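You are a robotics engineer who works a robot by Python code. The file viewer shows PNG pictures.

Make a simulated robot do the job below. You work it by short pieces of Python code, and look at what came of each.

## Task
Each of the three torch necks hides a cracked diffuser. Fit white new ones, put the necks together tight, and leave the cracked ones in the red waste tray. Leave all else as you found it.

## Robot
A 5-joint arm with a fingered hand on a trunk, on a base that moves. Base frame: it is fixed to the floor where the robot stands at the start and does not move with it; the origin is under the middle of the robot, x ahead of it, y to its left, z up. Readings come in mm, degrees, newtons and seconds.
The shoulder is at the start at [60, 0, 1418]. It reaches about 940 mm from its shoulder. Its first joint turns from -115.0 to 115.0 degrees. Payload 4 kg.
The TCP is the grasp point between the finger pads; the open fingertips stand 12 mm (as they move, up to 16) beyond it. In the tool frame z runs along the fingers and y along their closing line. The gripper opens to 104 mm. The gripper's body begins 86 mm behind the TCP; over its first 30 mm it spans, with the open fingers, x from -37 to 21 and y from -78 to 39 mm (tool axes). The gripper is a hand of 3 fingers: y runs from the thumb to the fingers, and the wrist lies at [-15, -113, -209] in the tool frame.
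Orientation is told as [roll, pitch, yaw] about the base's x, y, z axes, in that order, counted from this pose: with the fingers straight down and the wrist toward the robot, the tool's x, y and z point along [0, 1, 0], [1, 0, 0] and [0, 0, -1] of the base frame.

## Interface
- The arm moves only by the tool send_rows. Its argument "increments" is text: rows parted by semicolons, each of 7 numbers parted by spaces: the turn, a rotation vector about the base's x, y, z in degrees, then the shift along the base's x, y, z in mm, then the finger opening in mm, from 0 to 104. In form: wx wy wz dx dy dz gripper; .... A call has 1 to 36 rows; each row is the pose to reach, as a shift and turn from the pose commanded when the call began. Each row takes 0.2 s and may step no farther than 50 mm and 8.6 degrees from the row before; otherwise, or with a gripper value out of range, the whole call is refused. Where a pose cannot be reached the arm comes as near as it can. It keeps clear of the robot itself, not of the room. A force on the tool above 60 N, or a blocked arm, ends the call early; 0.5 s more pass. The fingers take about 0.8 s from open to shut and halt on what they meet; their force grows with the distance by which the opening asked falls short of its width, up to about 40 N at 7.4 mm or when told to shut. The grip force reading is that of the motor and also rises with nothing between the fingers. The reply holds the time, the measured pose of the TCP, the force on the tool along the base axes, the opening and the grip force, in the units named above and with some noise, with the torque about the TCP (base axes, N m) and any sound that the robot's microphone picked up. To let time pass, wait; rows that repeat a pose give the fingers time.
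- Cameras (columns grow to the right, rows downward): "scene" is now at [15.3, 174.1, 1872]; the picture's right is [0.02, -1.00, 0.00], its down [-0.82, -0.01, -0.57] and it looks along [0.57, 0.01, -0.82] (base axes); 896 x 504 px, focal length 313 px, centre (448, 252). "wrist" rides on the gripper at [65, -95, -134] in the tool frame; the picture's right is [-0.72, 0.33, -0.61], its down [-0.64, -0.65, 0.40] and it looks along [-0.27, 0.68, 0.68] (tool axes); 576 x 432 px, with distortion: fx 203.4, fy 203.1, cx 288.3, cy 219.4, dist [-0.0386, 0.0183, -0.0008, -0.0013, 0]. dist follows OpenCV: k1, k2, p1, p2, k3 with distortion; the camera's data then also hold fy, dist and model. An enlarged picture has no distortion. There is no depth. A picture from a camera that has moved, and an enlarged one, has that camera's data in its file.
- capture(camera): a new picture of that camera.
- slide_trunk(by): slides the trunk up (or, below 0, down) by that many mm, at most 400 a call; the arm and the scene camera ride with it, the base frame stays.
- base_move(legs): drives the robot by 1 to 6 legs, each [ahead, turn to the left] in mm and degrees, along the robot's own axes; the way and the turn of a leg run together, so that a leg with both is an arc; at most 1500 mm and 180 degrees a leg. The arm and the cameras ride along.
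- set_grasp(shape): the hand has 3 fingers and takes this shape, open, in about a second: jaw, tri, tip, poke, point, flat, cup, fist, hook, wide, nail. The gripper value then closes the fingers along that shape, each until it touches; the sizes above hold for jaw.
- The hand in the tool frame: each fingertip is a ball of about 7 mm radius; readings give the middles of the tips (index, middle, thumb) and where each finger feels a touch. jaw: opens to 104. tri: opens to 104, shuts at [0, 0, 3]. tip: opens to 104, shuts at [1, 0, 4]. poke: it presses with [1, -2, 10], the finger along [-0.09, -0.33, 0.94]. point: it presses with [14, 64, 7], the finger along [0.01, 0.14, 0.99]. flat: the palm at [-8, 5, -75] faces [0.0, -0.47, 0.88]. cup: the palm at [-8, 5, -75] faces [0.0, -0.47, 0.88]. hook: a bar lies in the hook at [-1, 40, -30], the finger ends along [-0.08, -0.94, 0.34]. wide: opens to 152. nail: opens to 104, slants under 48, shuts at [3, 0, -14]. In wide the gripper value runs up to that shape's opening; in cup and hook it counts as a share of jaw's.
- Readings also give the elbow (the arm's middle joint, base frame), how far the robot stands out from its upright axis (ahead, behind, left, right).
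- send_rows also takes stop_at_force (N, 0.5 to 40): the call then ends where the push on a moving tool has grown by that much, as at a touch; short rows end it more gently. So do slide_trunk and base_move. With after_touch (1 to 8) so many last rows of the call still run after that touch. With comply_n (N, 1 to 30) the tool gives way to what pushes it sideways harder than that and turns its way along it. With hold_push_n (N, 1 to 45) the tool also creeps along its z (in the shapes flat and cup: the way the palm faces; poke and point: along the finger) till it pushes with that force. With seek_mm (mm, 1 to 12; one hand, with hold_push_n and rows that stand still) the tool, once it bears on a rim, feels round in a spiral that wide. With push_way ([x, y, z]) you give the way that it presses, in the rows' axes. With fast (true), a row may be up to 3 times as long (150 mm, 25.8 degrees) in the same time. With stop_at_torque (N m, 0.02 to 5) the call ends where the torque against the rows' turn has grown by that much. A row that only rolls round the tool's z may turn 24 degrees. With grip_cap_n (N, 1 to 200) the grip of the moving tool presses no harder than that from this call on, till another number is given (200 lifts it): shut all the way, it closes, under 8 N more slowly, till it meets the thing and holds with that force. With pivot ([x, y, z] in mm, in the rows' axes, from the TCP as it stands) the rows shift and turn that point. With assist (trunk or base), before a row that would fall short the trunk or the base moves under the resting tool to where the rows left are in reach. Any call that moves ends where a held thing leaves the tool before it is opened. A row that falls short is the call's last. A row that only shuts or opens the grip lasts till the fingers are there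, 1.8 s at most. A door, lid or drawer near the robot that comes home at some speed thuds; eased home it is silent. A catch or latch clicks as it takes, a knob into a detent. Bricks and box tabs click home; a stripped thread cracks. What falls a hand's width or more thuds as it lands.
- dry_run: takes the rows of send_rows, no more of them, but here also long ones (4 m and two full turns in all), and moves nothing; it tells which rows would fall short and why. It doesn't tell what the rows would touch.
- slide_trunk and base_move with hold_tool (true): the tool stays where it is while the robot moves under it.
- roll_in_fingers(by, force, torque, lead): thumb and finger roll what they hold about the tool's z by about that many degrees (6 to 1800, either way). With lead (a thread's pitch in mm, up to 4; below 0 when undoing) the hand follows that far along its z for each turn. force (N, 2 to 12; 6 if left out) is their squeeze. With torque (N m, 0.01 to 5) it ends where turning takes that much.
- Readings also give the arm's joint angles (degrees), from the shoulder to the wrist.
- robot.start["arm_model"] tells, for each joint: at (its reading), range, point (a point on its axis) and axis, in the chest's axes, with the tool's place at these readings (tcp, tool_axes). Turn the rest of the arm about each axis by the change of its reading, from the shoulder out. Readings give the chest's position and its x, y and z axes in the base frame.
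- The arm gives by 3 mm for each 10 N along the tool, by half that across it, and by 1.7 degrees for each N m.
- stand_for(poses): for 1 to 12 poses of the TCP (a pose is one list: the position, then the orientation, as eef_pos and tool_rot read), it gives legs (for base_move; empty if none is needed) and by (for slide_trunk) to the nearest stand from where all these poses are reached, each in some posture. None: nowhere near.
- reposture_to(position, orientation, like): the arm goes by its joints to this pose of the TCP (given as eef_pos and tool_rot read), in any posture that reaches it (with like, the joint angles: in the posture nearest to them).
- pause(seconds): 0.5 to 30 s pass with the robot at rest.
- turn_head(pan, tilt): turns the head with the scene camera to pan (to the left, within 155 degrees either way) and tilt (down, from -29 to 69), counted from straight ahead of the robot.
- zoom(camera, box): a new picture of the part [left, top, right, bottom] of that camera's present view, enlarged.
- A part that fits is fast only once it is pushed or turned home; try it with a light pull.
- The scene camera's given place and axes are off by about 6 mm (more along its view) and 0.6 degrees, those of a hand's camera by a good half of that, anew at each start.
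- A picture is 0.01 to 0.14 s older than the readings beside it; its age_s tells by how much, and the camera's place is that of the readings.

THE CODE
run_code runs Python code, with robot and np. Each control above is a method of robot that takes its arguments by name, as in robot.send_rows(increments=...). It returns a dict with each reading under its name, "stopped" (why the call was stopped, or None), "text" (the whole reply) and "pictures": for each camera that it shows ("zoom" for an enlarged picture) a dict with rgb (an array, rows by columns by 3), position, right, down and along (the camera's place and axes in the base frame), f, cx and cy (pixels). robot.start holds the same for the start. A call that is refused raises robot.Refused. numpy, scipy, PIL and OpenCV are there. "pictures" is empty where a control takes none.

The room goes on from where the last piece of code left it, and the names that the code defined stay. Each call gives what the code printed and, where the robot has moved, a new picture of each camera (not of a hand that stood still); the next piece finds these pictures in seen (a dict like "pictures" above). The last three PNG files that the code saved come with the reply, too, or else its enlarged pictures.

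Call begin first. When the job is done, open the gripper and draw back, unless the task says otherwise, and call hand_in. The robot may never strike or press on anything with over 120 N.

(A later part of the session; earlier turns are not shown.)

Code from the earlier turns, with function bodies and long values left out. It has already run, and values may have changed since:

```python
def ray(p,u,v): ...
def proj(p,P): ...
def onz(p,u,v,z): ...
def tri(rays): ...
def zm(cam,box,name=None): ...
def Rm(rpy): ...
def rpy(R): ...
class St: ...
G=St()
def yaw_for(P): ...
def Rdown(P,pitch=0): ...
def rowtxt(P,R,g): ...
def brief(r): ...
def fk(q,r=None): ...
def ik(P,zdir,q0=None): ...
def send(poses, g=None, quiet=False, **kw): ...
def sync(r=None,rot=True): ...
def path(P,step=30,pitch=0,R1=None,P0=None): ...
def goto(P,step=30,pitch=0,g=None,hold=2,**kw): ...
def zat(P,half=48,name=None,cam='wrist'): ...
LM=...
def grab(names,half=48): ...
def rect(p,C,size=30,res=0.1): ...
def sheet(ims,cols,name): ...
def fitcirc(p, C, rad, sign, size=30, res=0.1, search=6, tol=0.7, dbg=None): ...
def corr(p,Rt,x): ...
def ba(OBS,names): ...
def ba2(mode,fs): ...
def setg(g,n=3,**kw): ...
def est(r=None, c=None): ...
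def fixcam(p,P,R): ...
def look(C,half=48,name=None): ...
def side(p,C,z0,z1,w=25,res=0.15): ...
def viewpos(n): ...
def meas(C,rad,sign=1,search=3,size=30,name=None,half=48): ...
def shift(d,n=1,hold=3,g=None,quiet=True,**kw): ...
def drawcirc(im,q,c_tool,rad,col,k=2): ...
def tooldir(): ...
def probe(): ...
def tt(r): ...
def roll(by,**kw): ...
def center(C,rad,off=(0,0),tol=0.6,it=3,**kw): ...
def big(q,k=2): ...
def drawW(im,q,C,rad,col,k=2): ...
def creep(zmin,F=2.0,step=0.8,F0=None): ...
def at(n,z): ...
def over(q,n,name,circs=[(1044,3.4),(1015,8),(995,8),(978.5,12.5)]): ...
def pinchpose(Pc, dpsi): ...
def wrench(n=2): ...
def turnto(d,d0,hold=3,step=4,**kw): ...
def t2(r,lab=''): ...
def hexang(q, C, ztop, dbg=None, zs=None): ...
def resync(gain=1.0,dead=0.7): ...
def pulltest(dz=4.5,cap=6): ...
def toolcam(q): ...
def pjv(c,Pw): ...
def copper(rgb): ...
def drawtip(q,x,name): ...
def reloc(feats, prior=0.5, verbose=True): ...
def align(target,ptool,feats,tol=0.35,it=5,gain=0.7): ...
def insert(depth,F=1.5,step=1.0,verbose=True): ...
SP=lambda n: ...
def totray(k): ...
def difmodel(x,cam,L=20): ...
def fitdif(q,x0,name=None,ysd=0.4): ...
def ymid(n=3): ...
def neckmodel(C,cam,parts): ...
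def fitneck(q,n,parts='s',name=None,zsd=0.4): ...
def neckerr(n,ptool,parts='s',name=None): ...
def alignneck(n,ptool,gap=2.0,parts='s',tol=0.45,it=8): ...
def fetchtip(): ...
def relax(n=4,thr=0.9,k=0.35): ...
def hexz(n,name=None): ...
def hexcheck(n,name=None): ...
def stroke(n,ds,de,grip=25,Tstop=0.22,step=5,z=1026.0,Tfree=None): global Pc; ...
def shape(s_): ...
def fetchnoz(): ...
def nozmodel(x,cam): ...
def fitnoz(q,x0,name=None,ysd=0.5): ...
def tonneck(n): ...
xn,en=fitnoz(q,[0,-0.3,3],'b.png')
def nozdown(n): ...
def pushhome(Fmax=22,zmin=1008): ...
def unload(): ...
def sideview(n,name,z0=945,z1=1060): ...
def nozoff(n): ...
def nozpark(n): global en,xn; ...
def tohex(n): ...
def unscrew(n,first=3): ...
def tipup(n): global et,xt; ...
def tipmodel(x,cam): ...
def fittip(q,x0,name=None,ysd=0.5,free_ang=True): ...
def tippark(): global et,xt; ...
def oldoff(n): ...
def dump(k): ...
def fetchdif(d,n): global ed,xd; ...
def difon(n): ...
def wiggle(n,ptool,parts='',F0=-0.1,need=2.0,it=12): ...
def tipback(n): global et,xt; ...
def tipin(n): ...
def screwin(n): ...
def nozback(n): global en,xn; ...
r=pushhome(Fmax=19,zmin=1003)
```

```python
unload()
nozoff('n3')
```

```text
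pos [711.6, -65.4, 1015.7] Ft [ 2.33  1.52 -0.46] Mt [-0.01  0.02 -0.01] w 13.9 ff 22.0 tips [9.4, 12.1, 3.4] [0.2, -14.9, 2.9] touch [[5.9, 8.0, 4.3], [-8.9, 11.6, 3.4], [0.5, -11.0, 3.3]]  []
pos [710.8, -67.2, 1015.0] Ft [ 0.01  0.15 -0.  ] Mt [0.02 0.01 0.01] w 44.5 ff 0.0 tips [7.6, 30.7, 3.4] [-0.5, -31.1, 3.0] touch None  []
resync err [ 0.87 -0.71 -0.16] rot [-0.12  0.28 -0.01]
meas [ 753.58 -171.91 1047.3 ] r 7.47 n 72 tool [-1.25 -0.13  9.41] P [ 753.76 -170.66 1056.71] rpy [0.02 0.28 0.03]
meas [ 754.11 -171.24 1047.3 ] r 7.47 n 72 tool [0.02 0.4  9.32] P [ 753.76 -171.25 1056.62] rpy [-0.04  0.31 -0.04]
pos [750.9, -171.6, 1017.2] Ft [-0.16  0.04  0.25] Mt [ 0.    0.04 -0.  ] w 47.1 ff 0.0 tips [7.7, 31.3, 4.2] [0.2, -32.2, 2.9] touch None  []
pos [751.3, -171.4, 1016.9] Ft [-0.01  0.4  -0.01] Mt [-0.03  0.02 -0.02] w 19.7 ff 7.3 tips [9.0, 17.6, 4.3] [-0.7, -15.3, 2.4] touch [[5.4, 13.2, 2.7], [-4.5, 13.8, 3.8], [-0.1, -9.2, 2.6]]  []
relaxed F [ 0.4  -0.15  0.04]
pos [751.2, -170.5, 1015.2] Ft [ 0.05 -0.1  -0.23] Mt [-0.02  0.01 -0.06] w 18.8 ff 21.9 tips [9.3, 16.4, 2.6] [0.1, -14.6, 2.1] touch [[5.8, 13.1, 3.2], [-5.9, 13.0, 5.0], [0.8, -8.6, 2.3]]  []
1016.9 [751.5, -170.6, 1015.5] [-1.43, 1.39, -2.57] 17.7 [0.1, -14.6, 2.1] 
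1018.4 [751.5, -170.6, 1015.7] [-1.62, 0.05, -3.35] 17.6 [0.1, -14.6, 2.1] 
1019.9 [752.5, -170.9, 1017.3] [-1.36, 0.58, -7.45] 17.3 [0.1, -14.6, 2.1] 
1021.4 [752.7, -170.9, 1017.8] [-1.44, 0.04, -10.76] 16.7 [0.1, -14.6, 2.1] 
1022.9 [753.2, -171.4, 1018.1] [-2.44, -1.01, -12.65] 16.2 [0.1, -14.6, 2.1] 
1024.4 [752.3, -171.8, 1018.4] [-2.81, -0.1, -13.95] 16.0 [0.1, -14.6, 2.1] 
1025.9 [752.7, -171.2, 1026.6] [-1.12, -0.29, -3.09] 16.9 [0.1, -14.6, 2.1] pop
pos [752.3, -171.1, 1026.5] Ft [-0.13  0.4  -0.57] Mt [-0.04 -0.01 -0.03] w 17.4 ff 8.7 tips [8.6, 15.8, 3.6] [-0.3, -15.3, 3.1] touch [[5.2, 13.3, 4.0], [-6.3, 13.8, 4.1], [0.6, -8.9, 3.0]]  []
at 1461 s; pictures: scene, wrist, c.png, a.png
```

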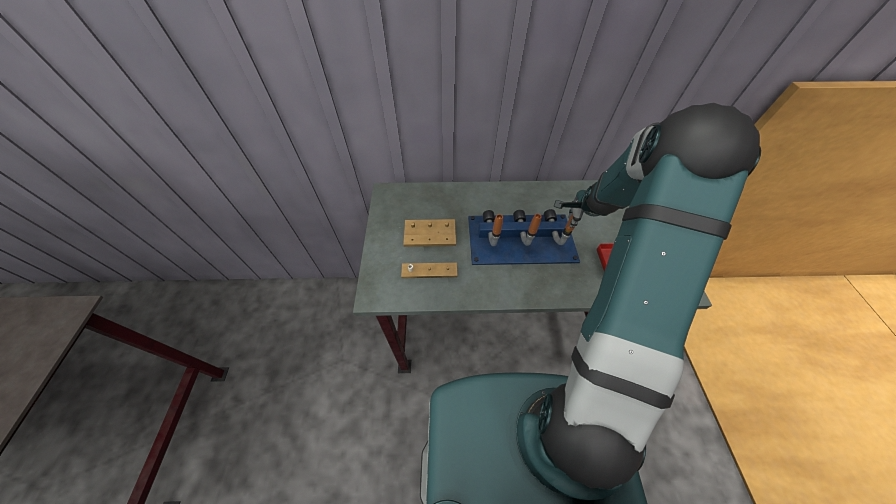

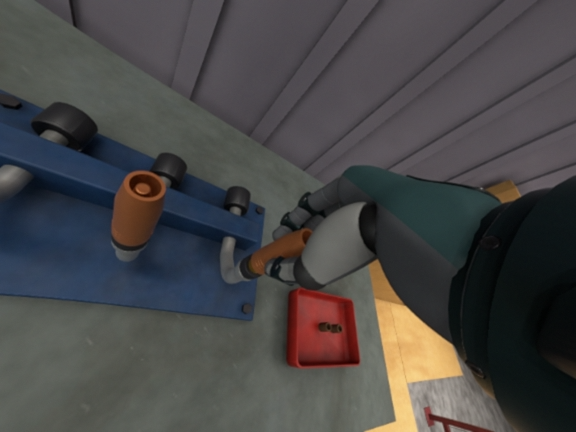

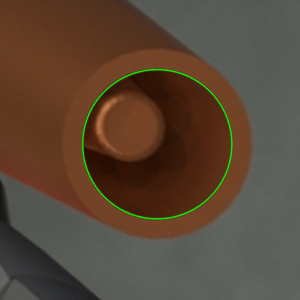

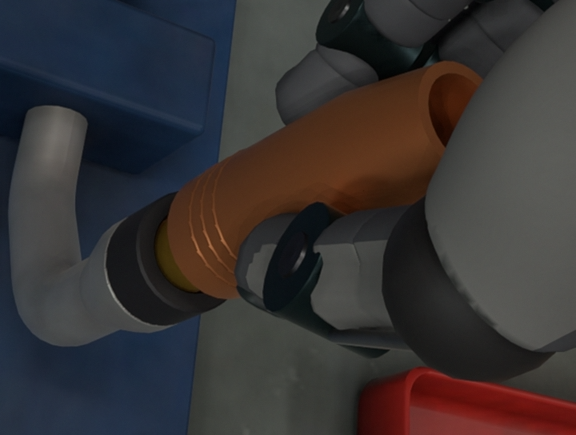

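```python
LM['n3'][:2]=[753.8,-171.5]
_fitnoz=fitnoz
def fitnoz(q,x0,name=None,ysd=0.5):
    Y=[]
    for i in range(3):
        t=robot.pause(seconds=0.5).get('touch')
        if t and all(t): Y.append([(t[0][0]+t[1][0]+t[2][0])/3,((t[0][1]+t[1][1])/2+t[2][1])/2+0.1])
    Y=np.mean(Y,0);print('touch centre',Y)
    return _fitnoz(q,[Y[0],Y[1],x0[2]],name,ysd)
r=nozpark('n3')
```

```text
relaxed F [ 0.64 -0.29  0.49]
pos [753.0, -171.5, 1032.1] Ft [-0.39  0.33  0.96] Mt [ 0.05 -0.02  0.01] w 17.8 ff 11.5 tips [8.0, 15.6, 3.6] [-0.1, -15.5, 1.7] touch [[5.1, 13.0, 4.2], [-5.2, 14.4, 4.5], [-0.4, -8.9, 3.1]]  []
relaxed F [ 0.2  -0.18 -1.21]
pos [752.8, -171.3, 1118.6] Ft [-0.13 -0.23  1.2 ] Mt [-0.   -0.02  0.  ] w 18.0 ff 10.7 tips [8.0, 15.6, 3.6] [1.1, -14.8, 3.1] touch [[5.6, 12.0, 4.2], [-4.5, 13.9, 4.2], [0.2, -9.8, 2.8]]  []
[   0.04   -1.      0.4     0.   1032.8 ]
pos [680.4, 329.0, 934.9] Ft [-0.05  0.14  1.19] Mt [-0.04 -0.01 -0.01] w 18.1 ff 10.9 tips [8.0, 15.6, 3.6] [0.1, -13.8, 2.1] touch [[6.4, 13.3, 4.3], [-6.0, 14.5, 3.8], [0.4, -8.9, 3.2]]  []
touch centre [0.02 2.06]
noz [-0.04  2.23  0.16  1.06  1.26] score -6.9 bottom [ 0.77  1.55 36.74] top [ -0.75   2.82 -31.83]
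   reloc t [ 0.38 -0.2   0.47] n 2 res [0.08, 0.12]
 align err [ -0.89  -2.48 -18.48] z 935.2282095577087
   reloc t [-0.28  0.92 -0.17] n 2 res [0.06, 0.04]
 align err [ -0.21  -1.41 -19.37] z 936.1119579031255
   reloc t [-0.03  0.09  0.28] n 2 res [0.1, 0.1]
 align err [ -0.15   0.55 -18.49] z 935.2368512502533
pos [680.6, 326.6, 904.8] Ft [0.28 0.6  0.99] Mt [ 0.01  0.01 -0.01] w 16.9 ff 11.5 tips [8.0, 15.6, 3.6] [0.8, -15.3, 2.3] touch [[6.1, 11.3, 4.2], [-6.7, 13.3, 4.0], [0.8, -9.4, 2.7]]  []
[(904.3, [0.1, -0.1, 0.1]), (902.4, [0.1, -0.3, -0.0]), (902.0, [0.2, -0.2, -0.2]), (901.0, [0.4, -0.1, -0.5]), (900.6, [-0.0, -0.2, -2.7])]
pos [679.6, 327.4, 900.6] Ft [ 0.16 -0.02 -1.68] Mt [-0.04 -0.01 -0.03] w 16.4 ff 11.1 tips [8.0, 15.6, 3.6] [0.8, -15.3, 2.3] touch [[4.9, 12.0, 3.5], [-6.1, 12.0, 4.2], [0.1, -8.6, 3.0]]  []
bottom z 863.2911133206629
pos [679.6, 327.2, 974.3] Ft [ 0.17 -0.11  0.11] Mt [-0.   -0.   -0.01] w 45.5 ff 0.0 tips [9.5, 30.6, 4.2] [0.4, -31.5, 3.2] touch None  []
at 1494 s; pictures: scene, wrist, c.png, b.png, a.png
```

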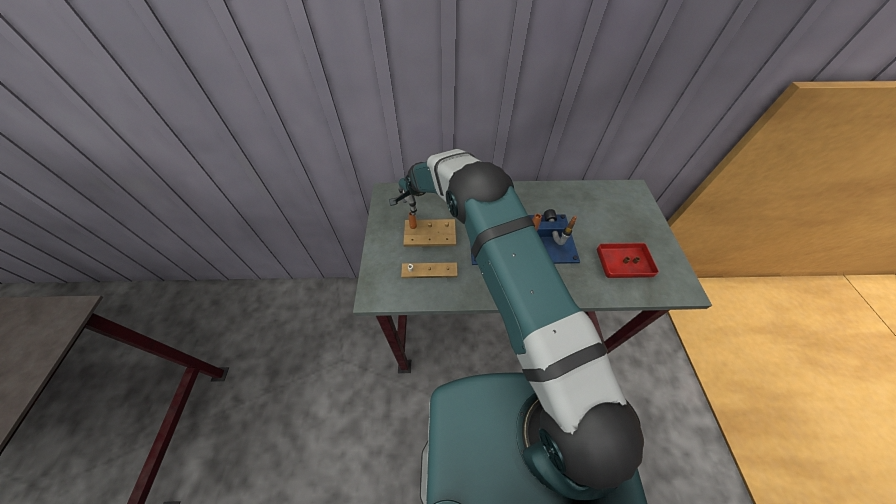

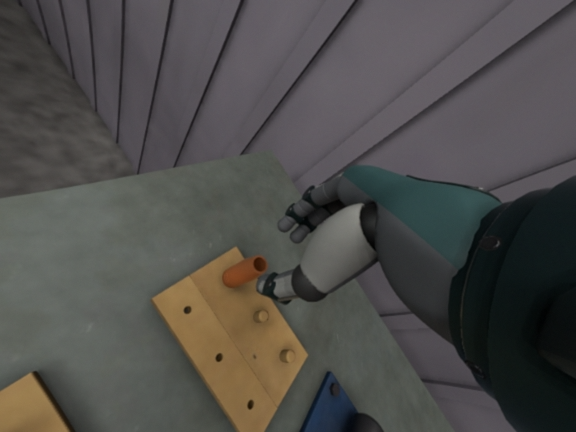

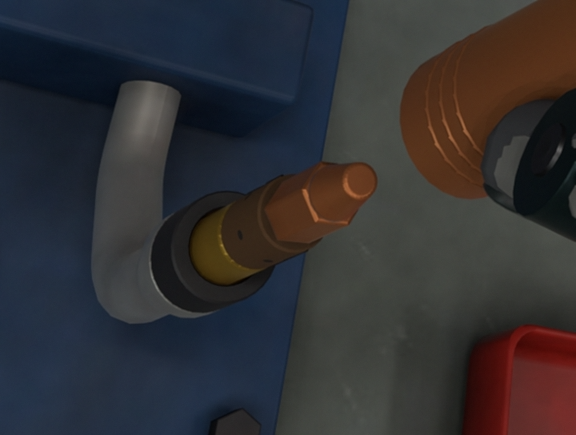

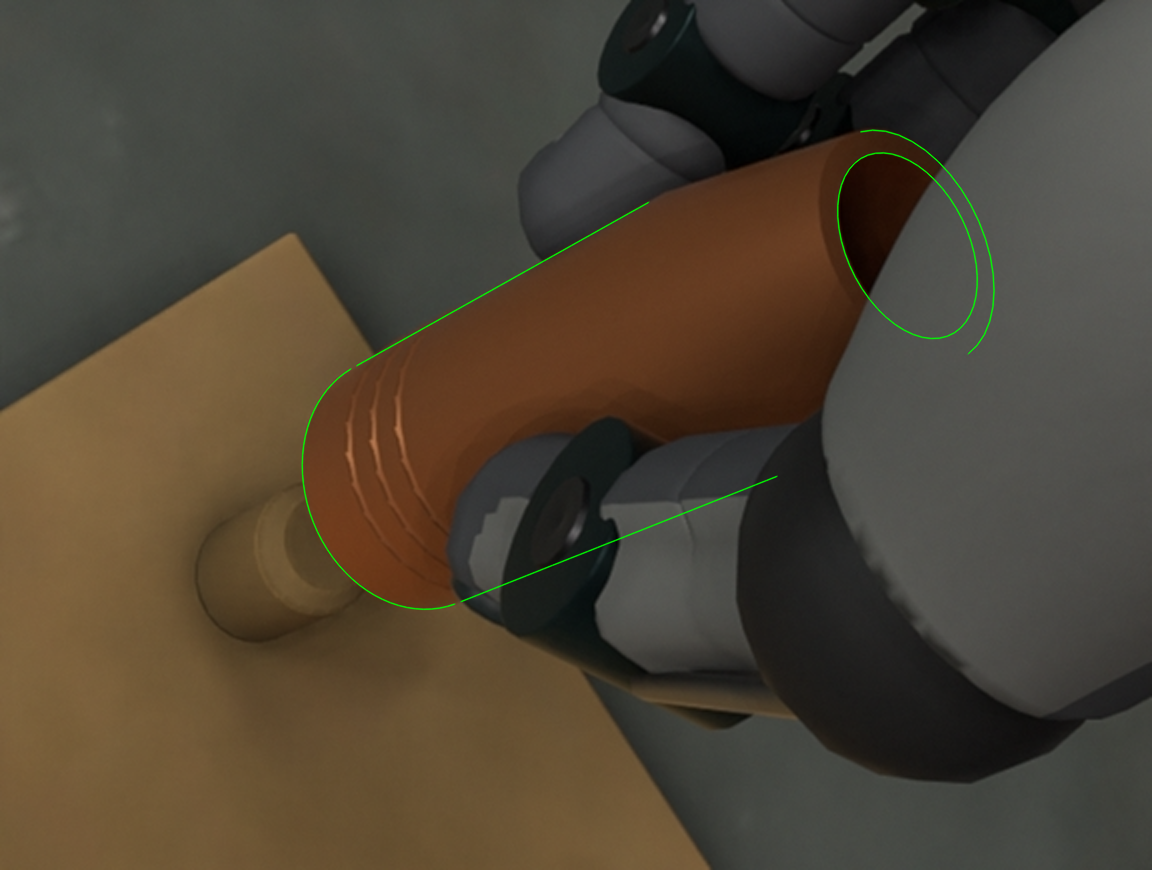

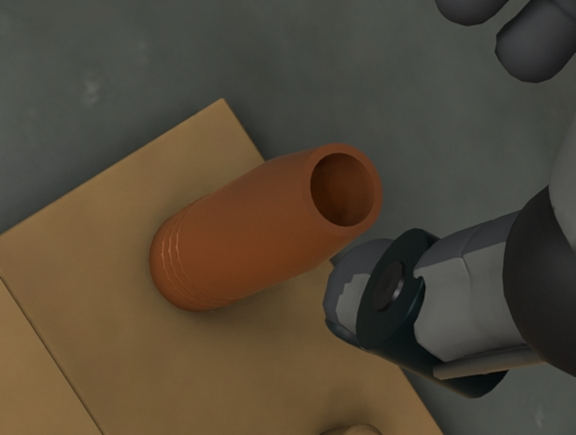

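```python
h0=tohex('n3');print('yaw',yaw_for(LM['n3']))
print(stroke('n3',-32,34,grip=24,Tstop=0.35,step=5))
hexcheck('n3','a.png')
```

```text
neck off [-0.2  -0.71 -0.01] sc -4.3 err [  1.16  -1.36 -34.87] P [ 753.13 -171.04 1049.86]
pos [754.1, -170.4, 1030.0] Ft [-0.18 -0.03  0.07] Mt [ 0.   -0.02  0.01] w 28.4 ff 0.0 tips [-0.8, 20.8, 4.1] [-0.6, -22.5, 3.3] touch None  []
  neck off [-0.26  0.38 -0.03] sc -3.5 err [  0.2   -0.52 -15.16] P [ 754.04 -170.8  1030.13]
hex [   0.05   57.     -0.8     1.2  1032.8 ]
yaw -0.12329374799500577
resync err [ 0.77  2.24 -0.54] rot [-0.1  -0.06  0.16]
corr [1.43 0.87 0.  ] -1.1
corr [0.38 0.48 0.66] -1.2
grip pos [752.1, -172.5, 1028.2] rot [25.7, 0.0, -32.1] F [-0.67, 0.72, -0.11] M [-0.02, -0.02, 0.01] w 4.3 ff 24.6 tips [1.2, 9.7, 4.0] [-0.2, -11.5, 3.7] t [[1.1, 5.8, 3.6], None, [0.1, -5.4, 3.3]]  
  d -27 Mz -0.053 F [-2.85  0.48  0.05] w 4.1 tips [1.2, 9.7, 4.0] [1.5, -11.2, 3.8] 
  d -22 Mz -0.103 F [-0.82 -1.33 -0.21] w 4.2 tips [1.2, 9.7, 4.0] [0.3, -10.9, 2.9] 
  d -17 Mz -0.123 F [ 0.3  -2.36  0.28] w 4.2 tips [0.9, 10.6, 4.0] [2.7, -10.8, 3.1] 
  d -12 Mz -0.183 F [ 0.51 -0.89  0.26] w 4.2 tips [1.2, 9.1, 4.4] [2.7, -10.8, 3.1] 
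  d -7 Mz -0.160 F [ 3.33 -1.49  0.65] w 4.2 tips [1.3, 10.2, 4.5] [-0.3, -11.2, 2.3] 
SLIP -2 [6.31, 11.49, -2.32] [[2.9, 4.4, 2.3], [-9.1, -2.0, -57.2], [-14.7, -5.3, -0.9]]
0.18333333333333335
hex [   0.05   19.      0.     -0.2  1032.8 ]
at 1527 s; pictures: scene, wrist, b.png, a.png
```

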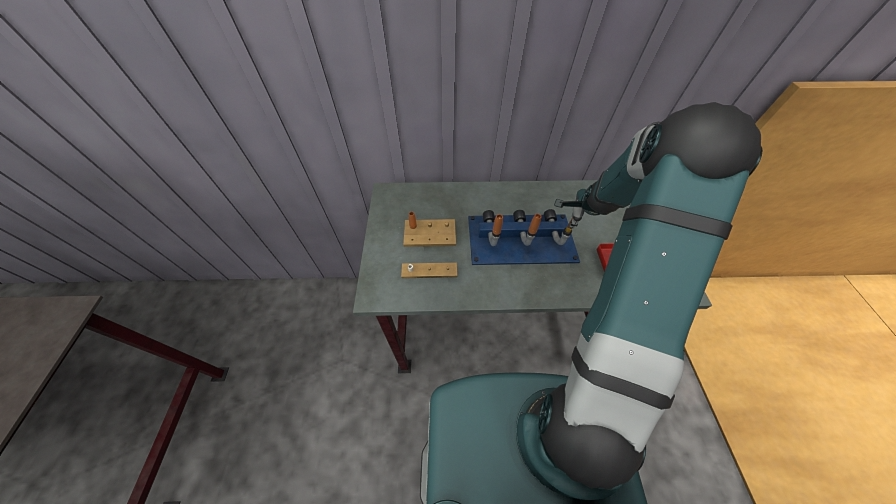

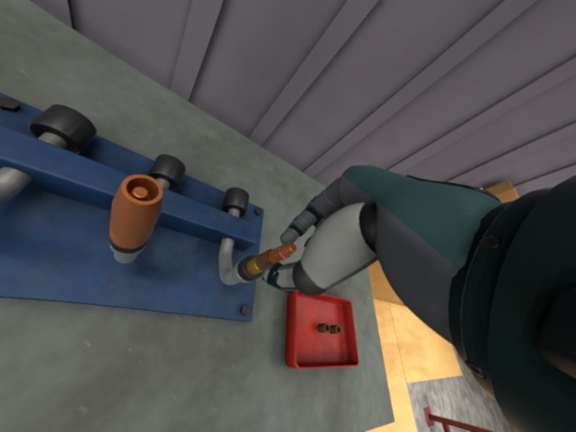

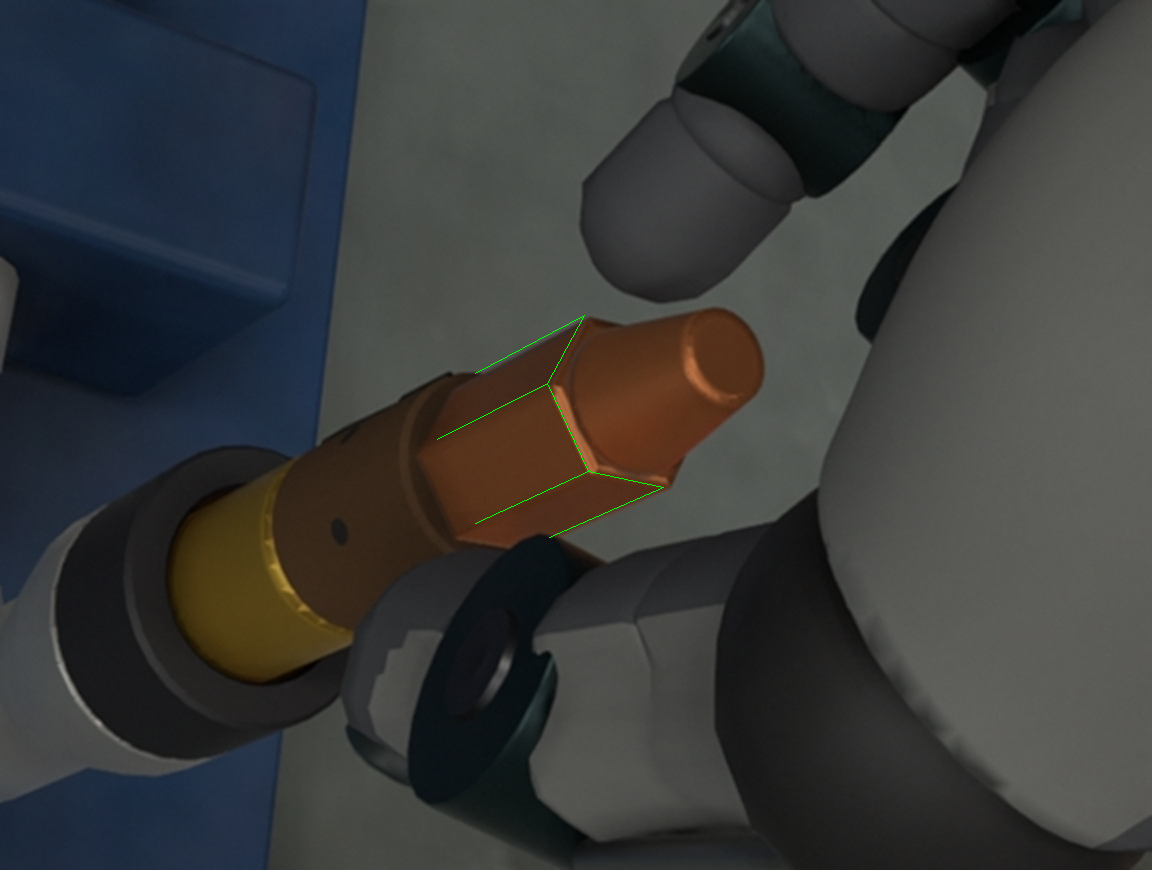

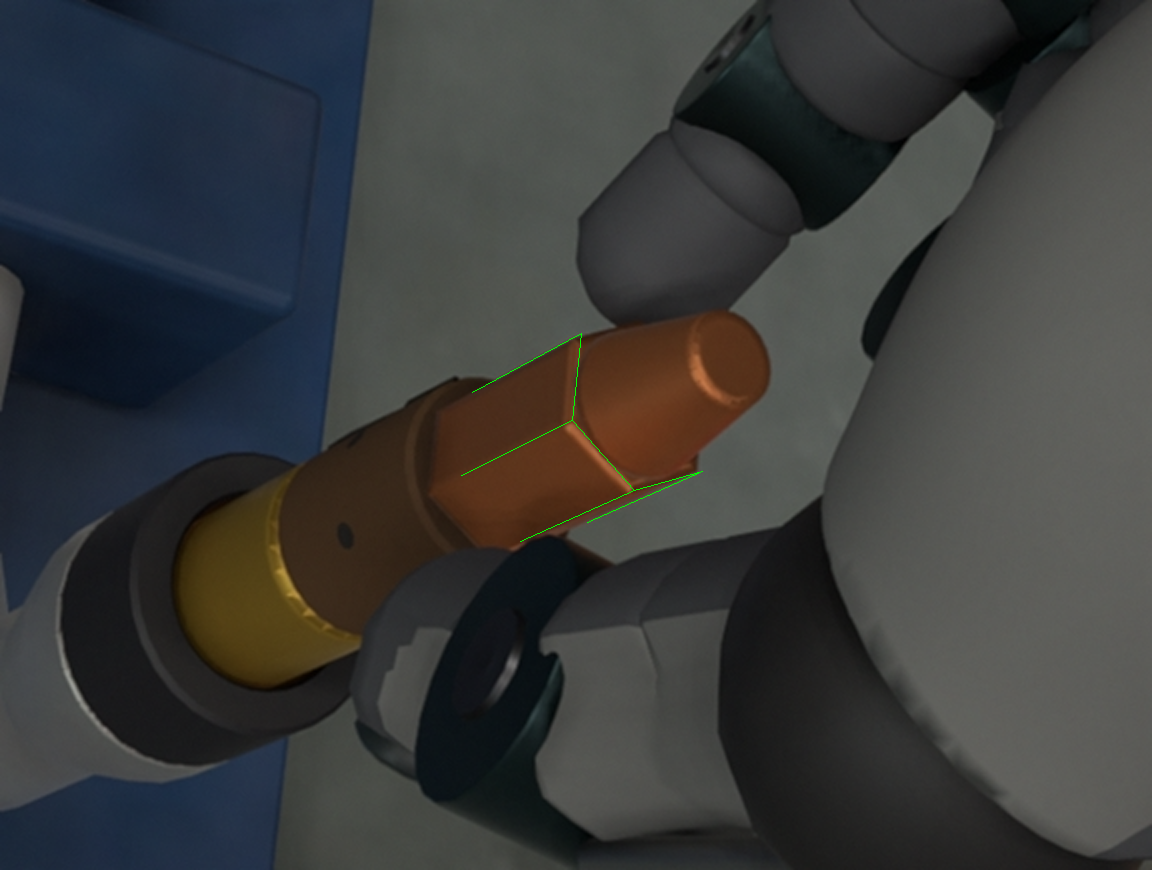

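```python
resync();e,q=neckerr('n3',[0.2,-0.5,0],'');shift([e[0]*.7,e[1]*.7,0]);setg(18,quiet=True)
r=roll(-45,force=6)
if r['stopped']:
    setg(24,quiet=True);h=hexcheck('n3');ds=(h+30-yaw_for(LM['n3'])+38)%60-38
    print(stroke('n3',ds-2,35,grip=20,Tstop=0.35,step=6));hexcheck('n3')
ok=unscrew('n3');print(ok)
if ok: tipup('n3')
```

```text
resync err [-0.61 -0.55 -0.14] rot [-0.14  0.03  0.09]
  neck off [-0.29 -0.17 -0.04] sc -3.7 err [  0.86   0.23 -14.45] P [ 753.14 -172.1  1029.41]
t 1541.3 pos [754.1, -172.4, 1029.4] rot [-0.1, 0.0, -0.1] F [0.2, -0.3, 0.3] M [0.02, 0.02, 0.0] w 11.3 ff 0.0  
   > mean force: [-0.62, -0.24, 0.18]
   > fingers rolled: -46.0
   > strokes: 4
  neck off [-0.18  0.07 -0.04] sc -4.0 err [ -0.09   0.51 -14.73] P [ 754.2  -172.15 1029.69]
t 1564.2 pos [753.9, -171.5, 1030.1] rot [-0.1, 0.0, -0.1] F [-0.3, 1.6, -0.2] M [0.0, 0.0, 0.0] w 16.1 ff 0.1  
   > mean force: [-1.42, -0.34, -0.03]
   > fingers rolled: -300.0
   > strokes: 9
t 1587.3 pos [753.9, -171.5, 1030.1] rot [-0.1, 0.0, -0.1] F [-0.2, 0.9, -0.4] M [0.02, 0.0, 0.0] w 17.3 ff 0.0  
   > mean force: [-1.27, -0.28, -0.08]
   > fingers rolled: -300.0
   > strokes: 10
t 1610.0 pos [753.9, -171.5, 1030.1] rot [0.0, 0.0, -0.1] F [0.2, -0.5, 1.4] M [0.0, 0.0, 0.0] w 14.9 ff 0.2  
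   > mean force: [-1.2, -0.02, -0.06]
   > fingers rolled: -300.0
   > strokes: 10
  neck off [-0.73  0.57 -0.05] sc -4.1 err [ -0.61   0.25 -15.13] P [ 754.18 -171.38 1030.08]
pull dF -2.6 dz 4.3  9.0
t 1630.3 pos [754.8, -171.1, 1032.9] rot [0.0, 0.1, 0.0] F [-0.7, 0.6, 0.7] M [0.01, 0.03, 0.01] w 19.2 ff 0.0  
   > mean force: [0.68, -0.22, -0.04]
   > fingers rolled: -148.0
   > strokes: 5
pull dF -0.4 dz 3.0  9.8
free 1048.0
True
pos [754.0, -170.7, 1068.1] Ft [-0.15 -0.49  0.18] Mt [-0.02 -0.01 -0.01] w 11.1 ff 2.4 tips [1.0, 10.9, 4.3] [0.1, -12.7, 1.8] touch [[-0.1, 5.0, 4.3], None, [1.1, -7.0, 2.6]]  []
touch mid [ 0.67 -0.75  3.57] tips mid [ 0.55 -0.9   3.05]
tip [-0.1  -0.86 -4.78  0.51  0.73 50.42] score -8.8 stud end [ 0.22 -1.08 20.72] others [[0.2, -1.0], [0.2, -1.0], [0.2, -1.1], [-0.4, -2.3], [0.2, -1.0]]
at 1638 s; pictures: scene, wrist, a.png
```

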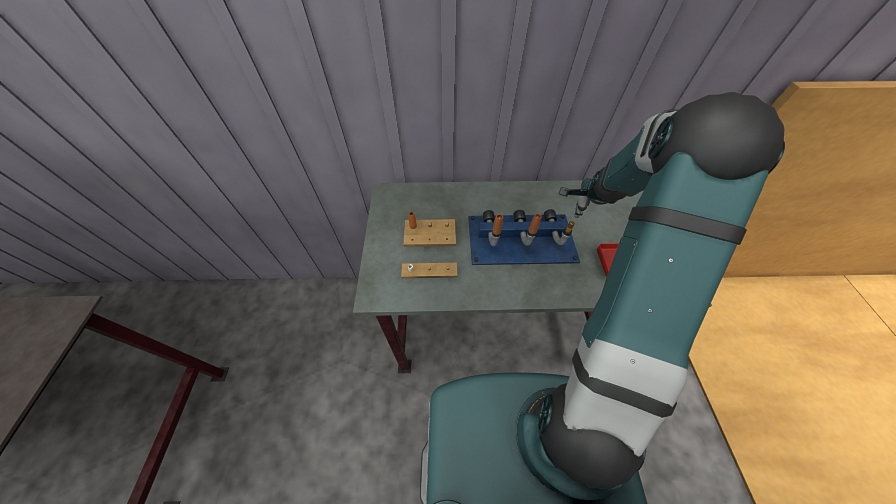

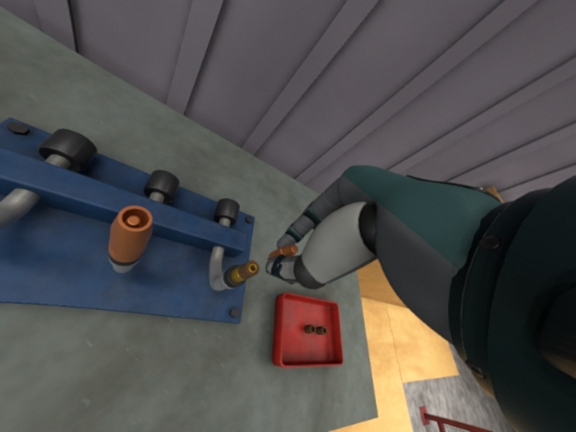

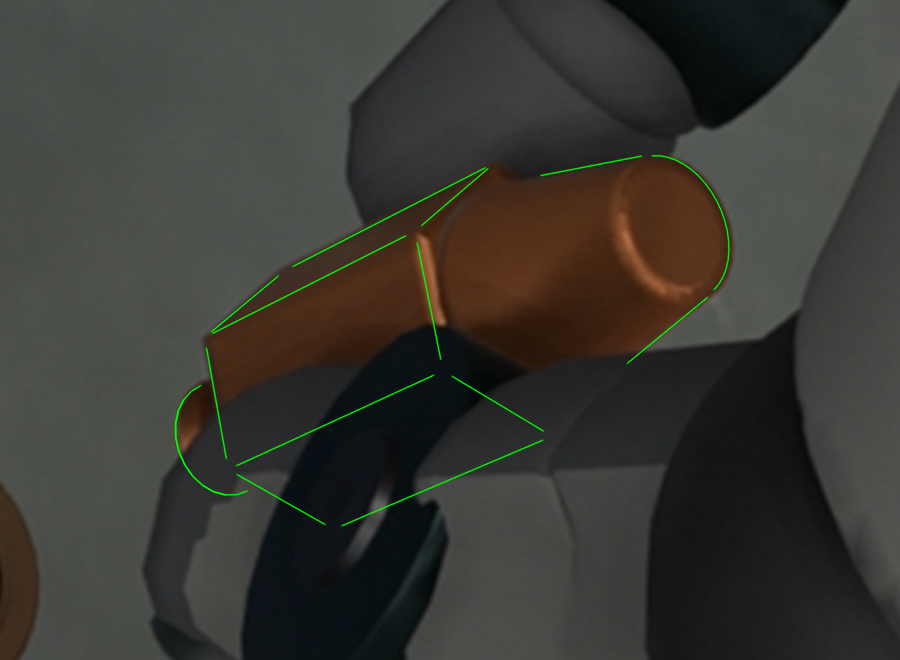

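```python
r=setg(0,n=4,grip_cap_n=8.5,quiet=True);tt(r)
ok=tippark();print(ok)
```

```text
pos [754.0, -170.7, 1068.1] Ft [ 0.04 -0.11  0.22] Mt [-0.03  0.02  0.02] w 9.1 ff 4.0 tips [1.0, 10.9, 4.3] [0.1, -12.7, 1.8] touch [[-0.7, 6.3, 5.4], None, [1.0, -6.3, 2.8]]  []
pos [671.7, 196.0, 896.8] Ft [-0.14 -0.08 -0.13] Mt [-0.    0.02 -0.04] w 9.0 ff 3.6 tips [1.0, 10.9, 4.3] [0.8, -12.7, 2.8] touch [[0.0, 5.9, 4.0], None, [1.7, -6.6, 2.8]]  []
touch mid [ 1.13 -0.12  3.23] tips mid [ 0.9  -0.9   3.55]
tip [ 0.38 -0.7  -4.45  1.13  0.99 52.2 ] score -8.0 stud end [ 0.83 -1.2  21.04] others [[0.8, -1.2], [0.8, -1.2], [0.2, 0.1], [0.9, -1.2], [0.8, -1.2]]
   reloc t [ 0.28 -0.77  0.26] n 2 res [0.13, 0.18]
   reloc t [ 0.44 -0.08  0.5 ] n 2 res [0.12, 0.1]
 align err [ 0.1   0.74 -3.3 ] z 888.919046224159
   reloc t [ 0.41 -0.1   0.45] n 2 res [0.11, 0.09]
 align err [ 0.12  0.7  -3.35] z 888.9764172471724
   reloc t [-0.33  0.18  0.46] n 2 res [0.16, 0.13]
 align err [-0.76 -1.04 -2.45] z 888.077268474134
   reloc t [0.77 0.31 1.08] n 2 res [0.18, 0.12]
 align err [-0.06  0.3  -2.63] z 888.2496363372728
[(887.0, [0.3, -0.7, 0.1]), (886.2, [0.2, -0.5, 0.1]), (886.3, [0.1, -0.3, -0.1]), (884.3, [0.2, -0.2, -0.1]), (884.3, [-0.2, -0.2, 0.1]), (884.0, [-0.2, 0.0, 0.2]), (881.5, [-0.0, -0.3, 0.1]), (879.9, [-0.2, -0.3, 0.2]), (879.7, [-0.2, -0.0, 0.2]), (879.6, [-0.1, -0.2, 0.0]), (878.2, [0.0, -0.3, -0.5]), (877.8, [0.1, -0.3, -2.2])]
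pos [671.9, 194.5, 877.8] Ft [ 0.08 -0.03 -2.  ] Mt [-0.01 -0.01  0.  ] w 7.7 ff 3.1 tips [1.0, 10.9, 4.3] [-0.4, -11.9, 3.0] touch [[-0.4, 5.9, 4.1], None, [1.2, -6.1, 2.8]]  []
   reloc t [0.13 0.02 0.34] n 2 res [0.07, 0.06]
stud end [669.92 193.98 857.4 ]
pos [671.4, 193.7, 878.3] Ft [-0.08  0.04  0.07] Mt [ 0.01  0.01 -0.02] w 24.6 ff 0.1 tips [-0.3, 20.6, 3.4] [0.0, -21.1, 2.6] touch None  []
True
at 1669 s; pictures: scene, wrist, b.png, a.png
```

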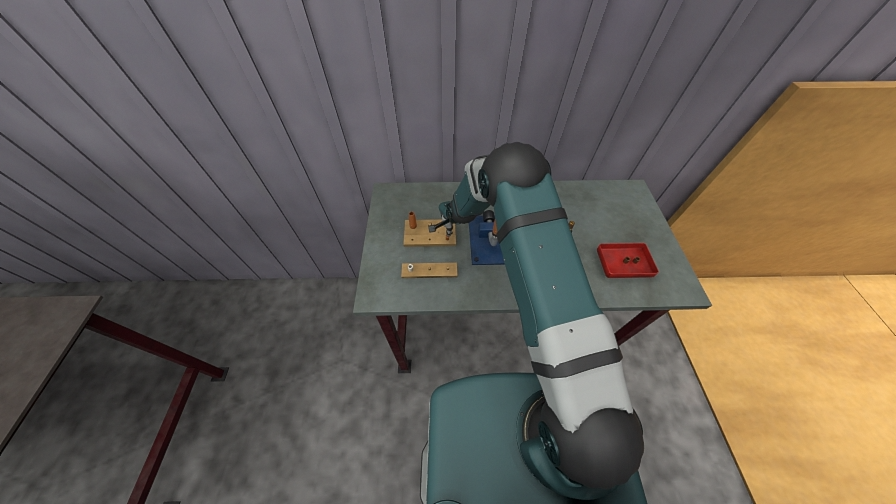

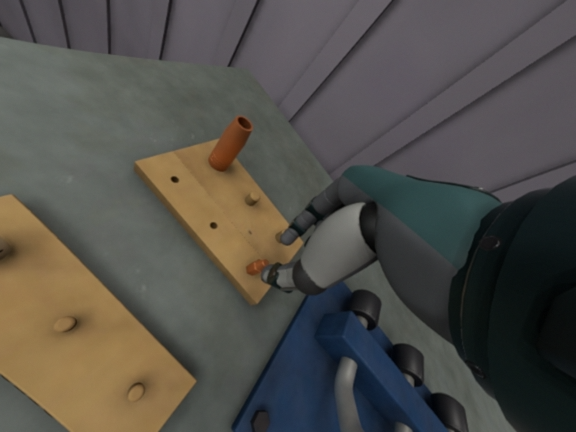

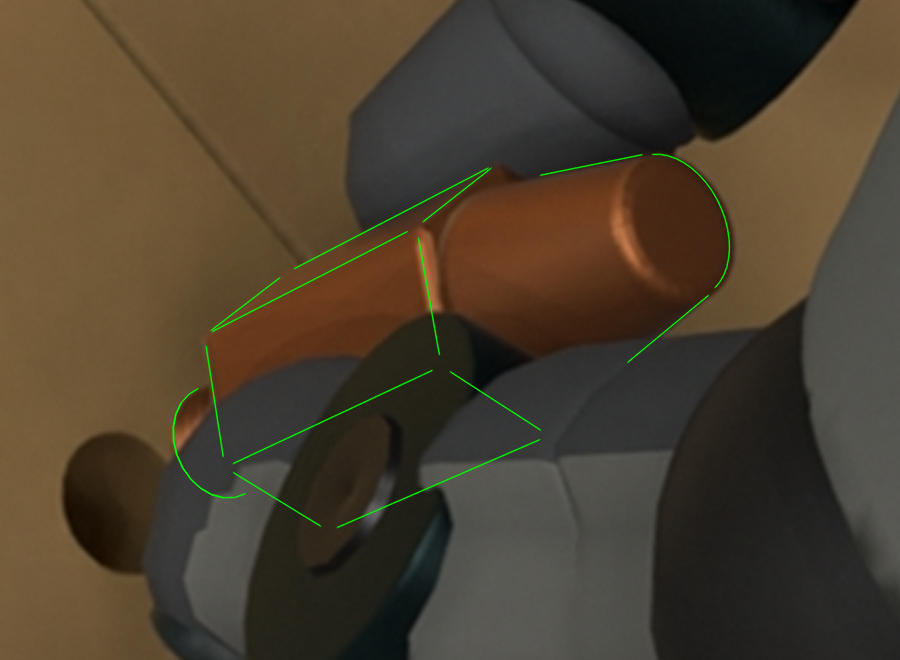

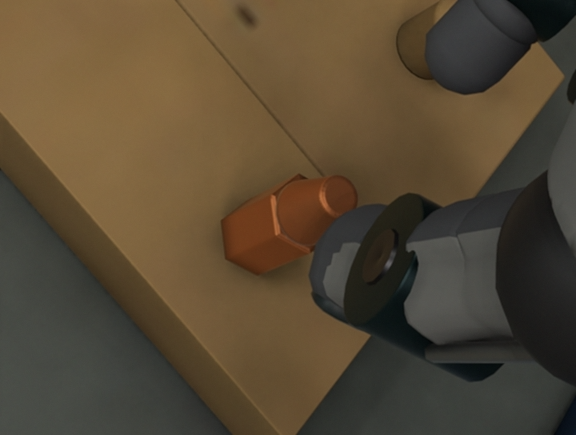

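```python
if oldoff('n3'): dump(1.1)
```

```text
neck off [ 0.13  0.43 -0.04] sc -4.0 err [  0.14   0.17 -19.52] P [ 754.19 -171.34 1034.47]
pos [754.7, -171.5, 1009.8] Ft [0.31 0.11 0.41] Mt [-0.05 -0.01 -0.01] w 28.1 ff 0.1 tips [-0.4, 22.4, 3.3] [0.1, -23.3, 2.9] touch None  []
  neck off [ 0.83  0.35 -0.02] sc -2.5 err [-0.4   0.46  4.91] P [ 755.42 -171.71 1010.07]
pos [754.7, -171.5, 1009.9] Ft [ 0.27 -0.06 -0.26] Mt [ 0.01  0.01 -0.  ] w 10.5 ff 5.7 tips [1.4, 10.7, 4.1] [-0.1, -13.9, 2.6] touch [[1.2, 7.3, 3.4], None, [-0.6, -8.9, 2.3]]  []
pos [754.1, -171.5, 1012.6] Ft [-0.04  0.29  0.54] Mt [ 0.   -0.03 -0.01] w 10.9 ff 5.9 tips [0.9, 11.7, 4.2] [-0.1, -13.9, 2.6] touch [[0.6, 6.4, 3.9], None, [1.1, -8.0, 3.3]]  []
pos [753.8, -170.8, 1017.8] Ft [-0.15 -0.11  0.37] Mt [0.   0.   0.01] w 10.9 ff 5.6 tips [0.9, 11.7, 4.2] [-0.1, -13.9, 2.6] touch [[1.0, 7.3, 4.3], None, [0.2, -8.6, 2.9]]  []
relaxed F [-0.17  0.06 -0.17]
pos [755.0, -171.4, 1059.9] Ft [-0.13  0.21  0.13] Mt [-0.03  0.01  0.  ] w 11.0 ff 5.8 tips [0.9, 11.7, 4.2] [-0.1, -13.9, 2.6] touch [[1.1, 6.8, 4.0], None, [0.4, -7.9, 3.0]]  []
pos [800.2, -386.3, 960.2] Ft [-0.09  0.15  0.25] Mt [ 0.01 -0.03 -0.  ] w 11.1 ff 5.3 tips [0.9, 11.7, 4.2] [-0.1, -13.9, 2.6] touch [[1.6, 6.1, 4.2], None, [0.6, -7.9, 2.7]]  []
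pos [788.9, -361.0, 875.1] Ft [-0.21  0.4  -0.54] Mt [ 0.01  0.03 -0.04] w 11.1 ff 5.8 tips [0.9, 11.7, 4.2] [-0.1, -13.9, 2.6] touch [[0.9, 7.3, 4.8], None, [0.1, -7.5, 2.6]]  []
[(874.2, [-0.4, 0.3, 0.1]), (873.7, [-0.1, 0.2, -0.0]), (871.1, [-0.0, 0.5, 0.1]), (871.2, [-0.0, 0.3, 0.2]), (869.1, [-0.2, 0.1, -0.1]), (868.0, [0.3, -0.0, -2.1])]
pos [789.2, -361.8, 868.0] Ft [ 0.35 -0.13 -2.14] Mt [-0.01  0.04 -0.01] w 11.1 ff 5.4 tips [0.9, 11.7, 4.2] [-0.1, -13.9, 2.6] touch [[0.5, 6.5, 3.9], None, [0.0, -8.3, 2.8]]  []
pos [789.4, -360.9, 937.3] Ft [ 0.05 -0.25 -0.22] Mt [ 0.04 -0.02  0.01] w 26.3 ff 0.0 tips [-0.4, 20.5, 3.6] [0.3, -21.5, 3.3] touch None  []
at 1710 s; pictures: scene, wrist, b.png, a.png
```

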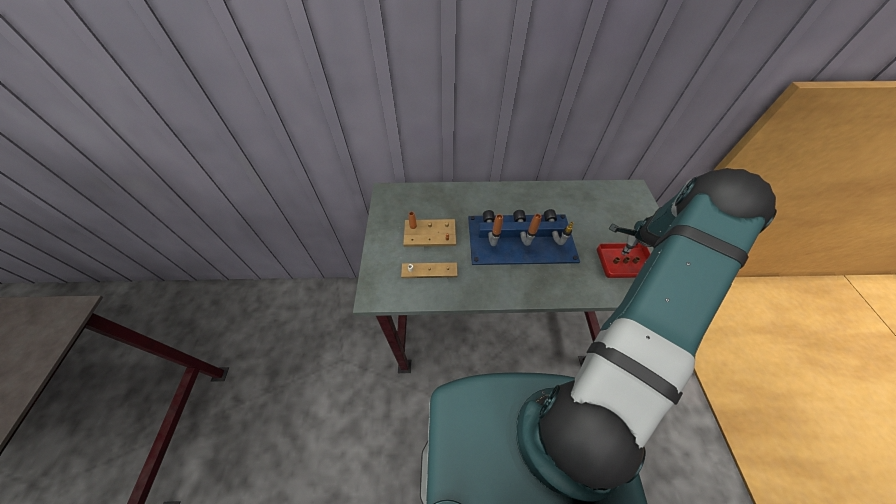

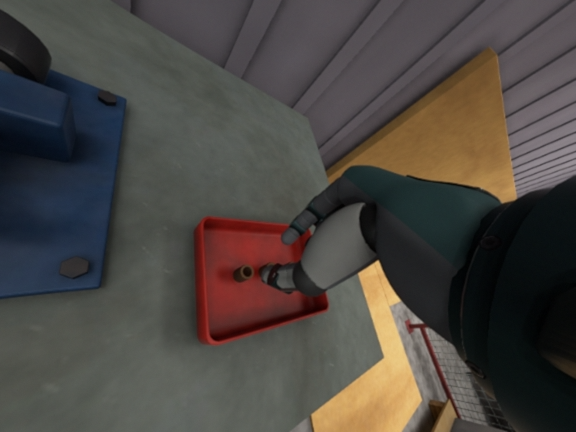

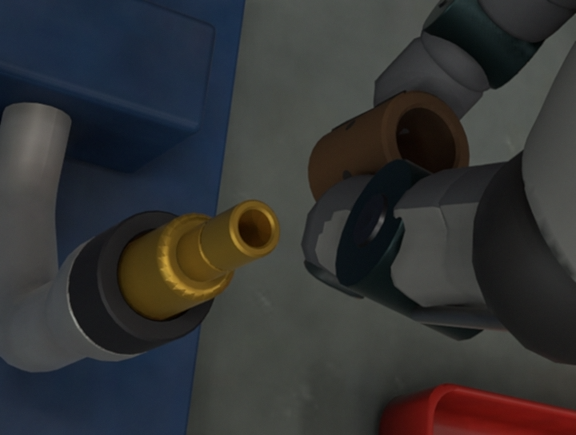

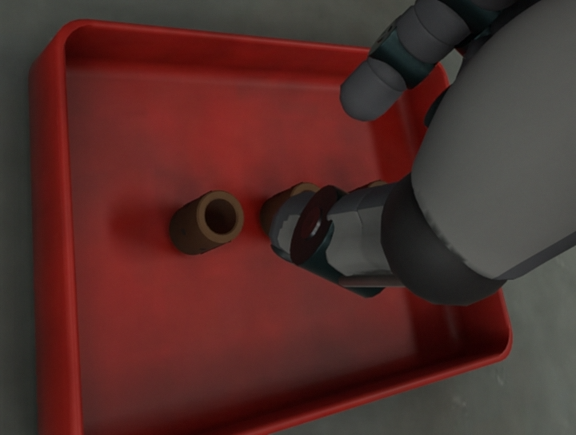

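```python
fetchdif('d1','n3')
```

```text
resync err [-0.33 -0.12  0.45] rot [-0.23 -0.1   0.2 ]
meas [514.09 260.88 882.  ] r 5.41 n 56 tool [ 0.02 -0.45 21.45] P [514.36 261.3  903.45] rpy [-0.23  0.11 50.22]
pos [515.5, 259.6, 878.2] Ft [-0.07  0.12  0.25] Mt [-0.01 -0.02 -0.01] w 28.4 ff 0.0 tips [-0.2, 22.8, 3.4] [0.3, -21.5, 3.3] touch None  []
meas [512.96 259.33 882.  ] r 5.40 n 62 tool [ 0.45 -1.01 -3.61] P [513.96 259.8  878.39] rpy [-0.23  0.14 50.23]
pos [515.5, 259.5, 878.2] Ft [0.15 0.17 0.02] Mt [-0.03 -0.01  0.03] w 10.1 ff 5.8 tips [1.0, 12.1, 4.4] [0.2, -14.5, 3.9] touch [[0.8, 6.3, 4.2], None, [-0.1, -9.0, 3.1]]  []
pos [515.1, 261.7, 908.0] Ft [ 0.02 -0.35 -0.02] Mt [0.   0.   0.05] w 10.1 ff 5.4 tips [1.0, 12.1, 4.4] [0.2, -14.5, 3.9] touch [[1.0, 7.3, 3.9], None, [-0.6, -7.7, 3.6]]  []
touch mid [0.62 0.03 3.65] tips mid [ 0.7  -0.75  3.65]
dif [ 0.38 -0.35 -4.31  3.66  0.4 ] score -8.2 bottom [ 0.52 -1.63 15.65]
  neck off [-0.21  0.6  -0.11] sc -6.3 err [  1.72   0.18 -15.53] P [ 753.58 -171.61 1046.06]
at 1739 s; pictures: scene, wrist, c.png, b.png, a.png
```

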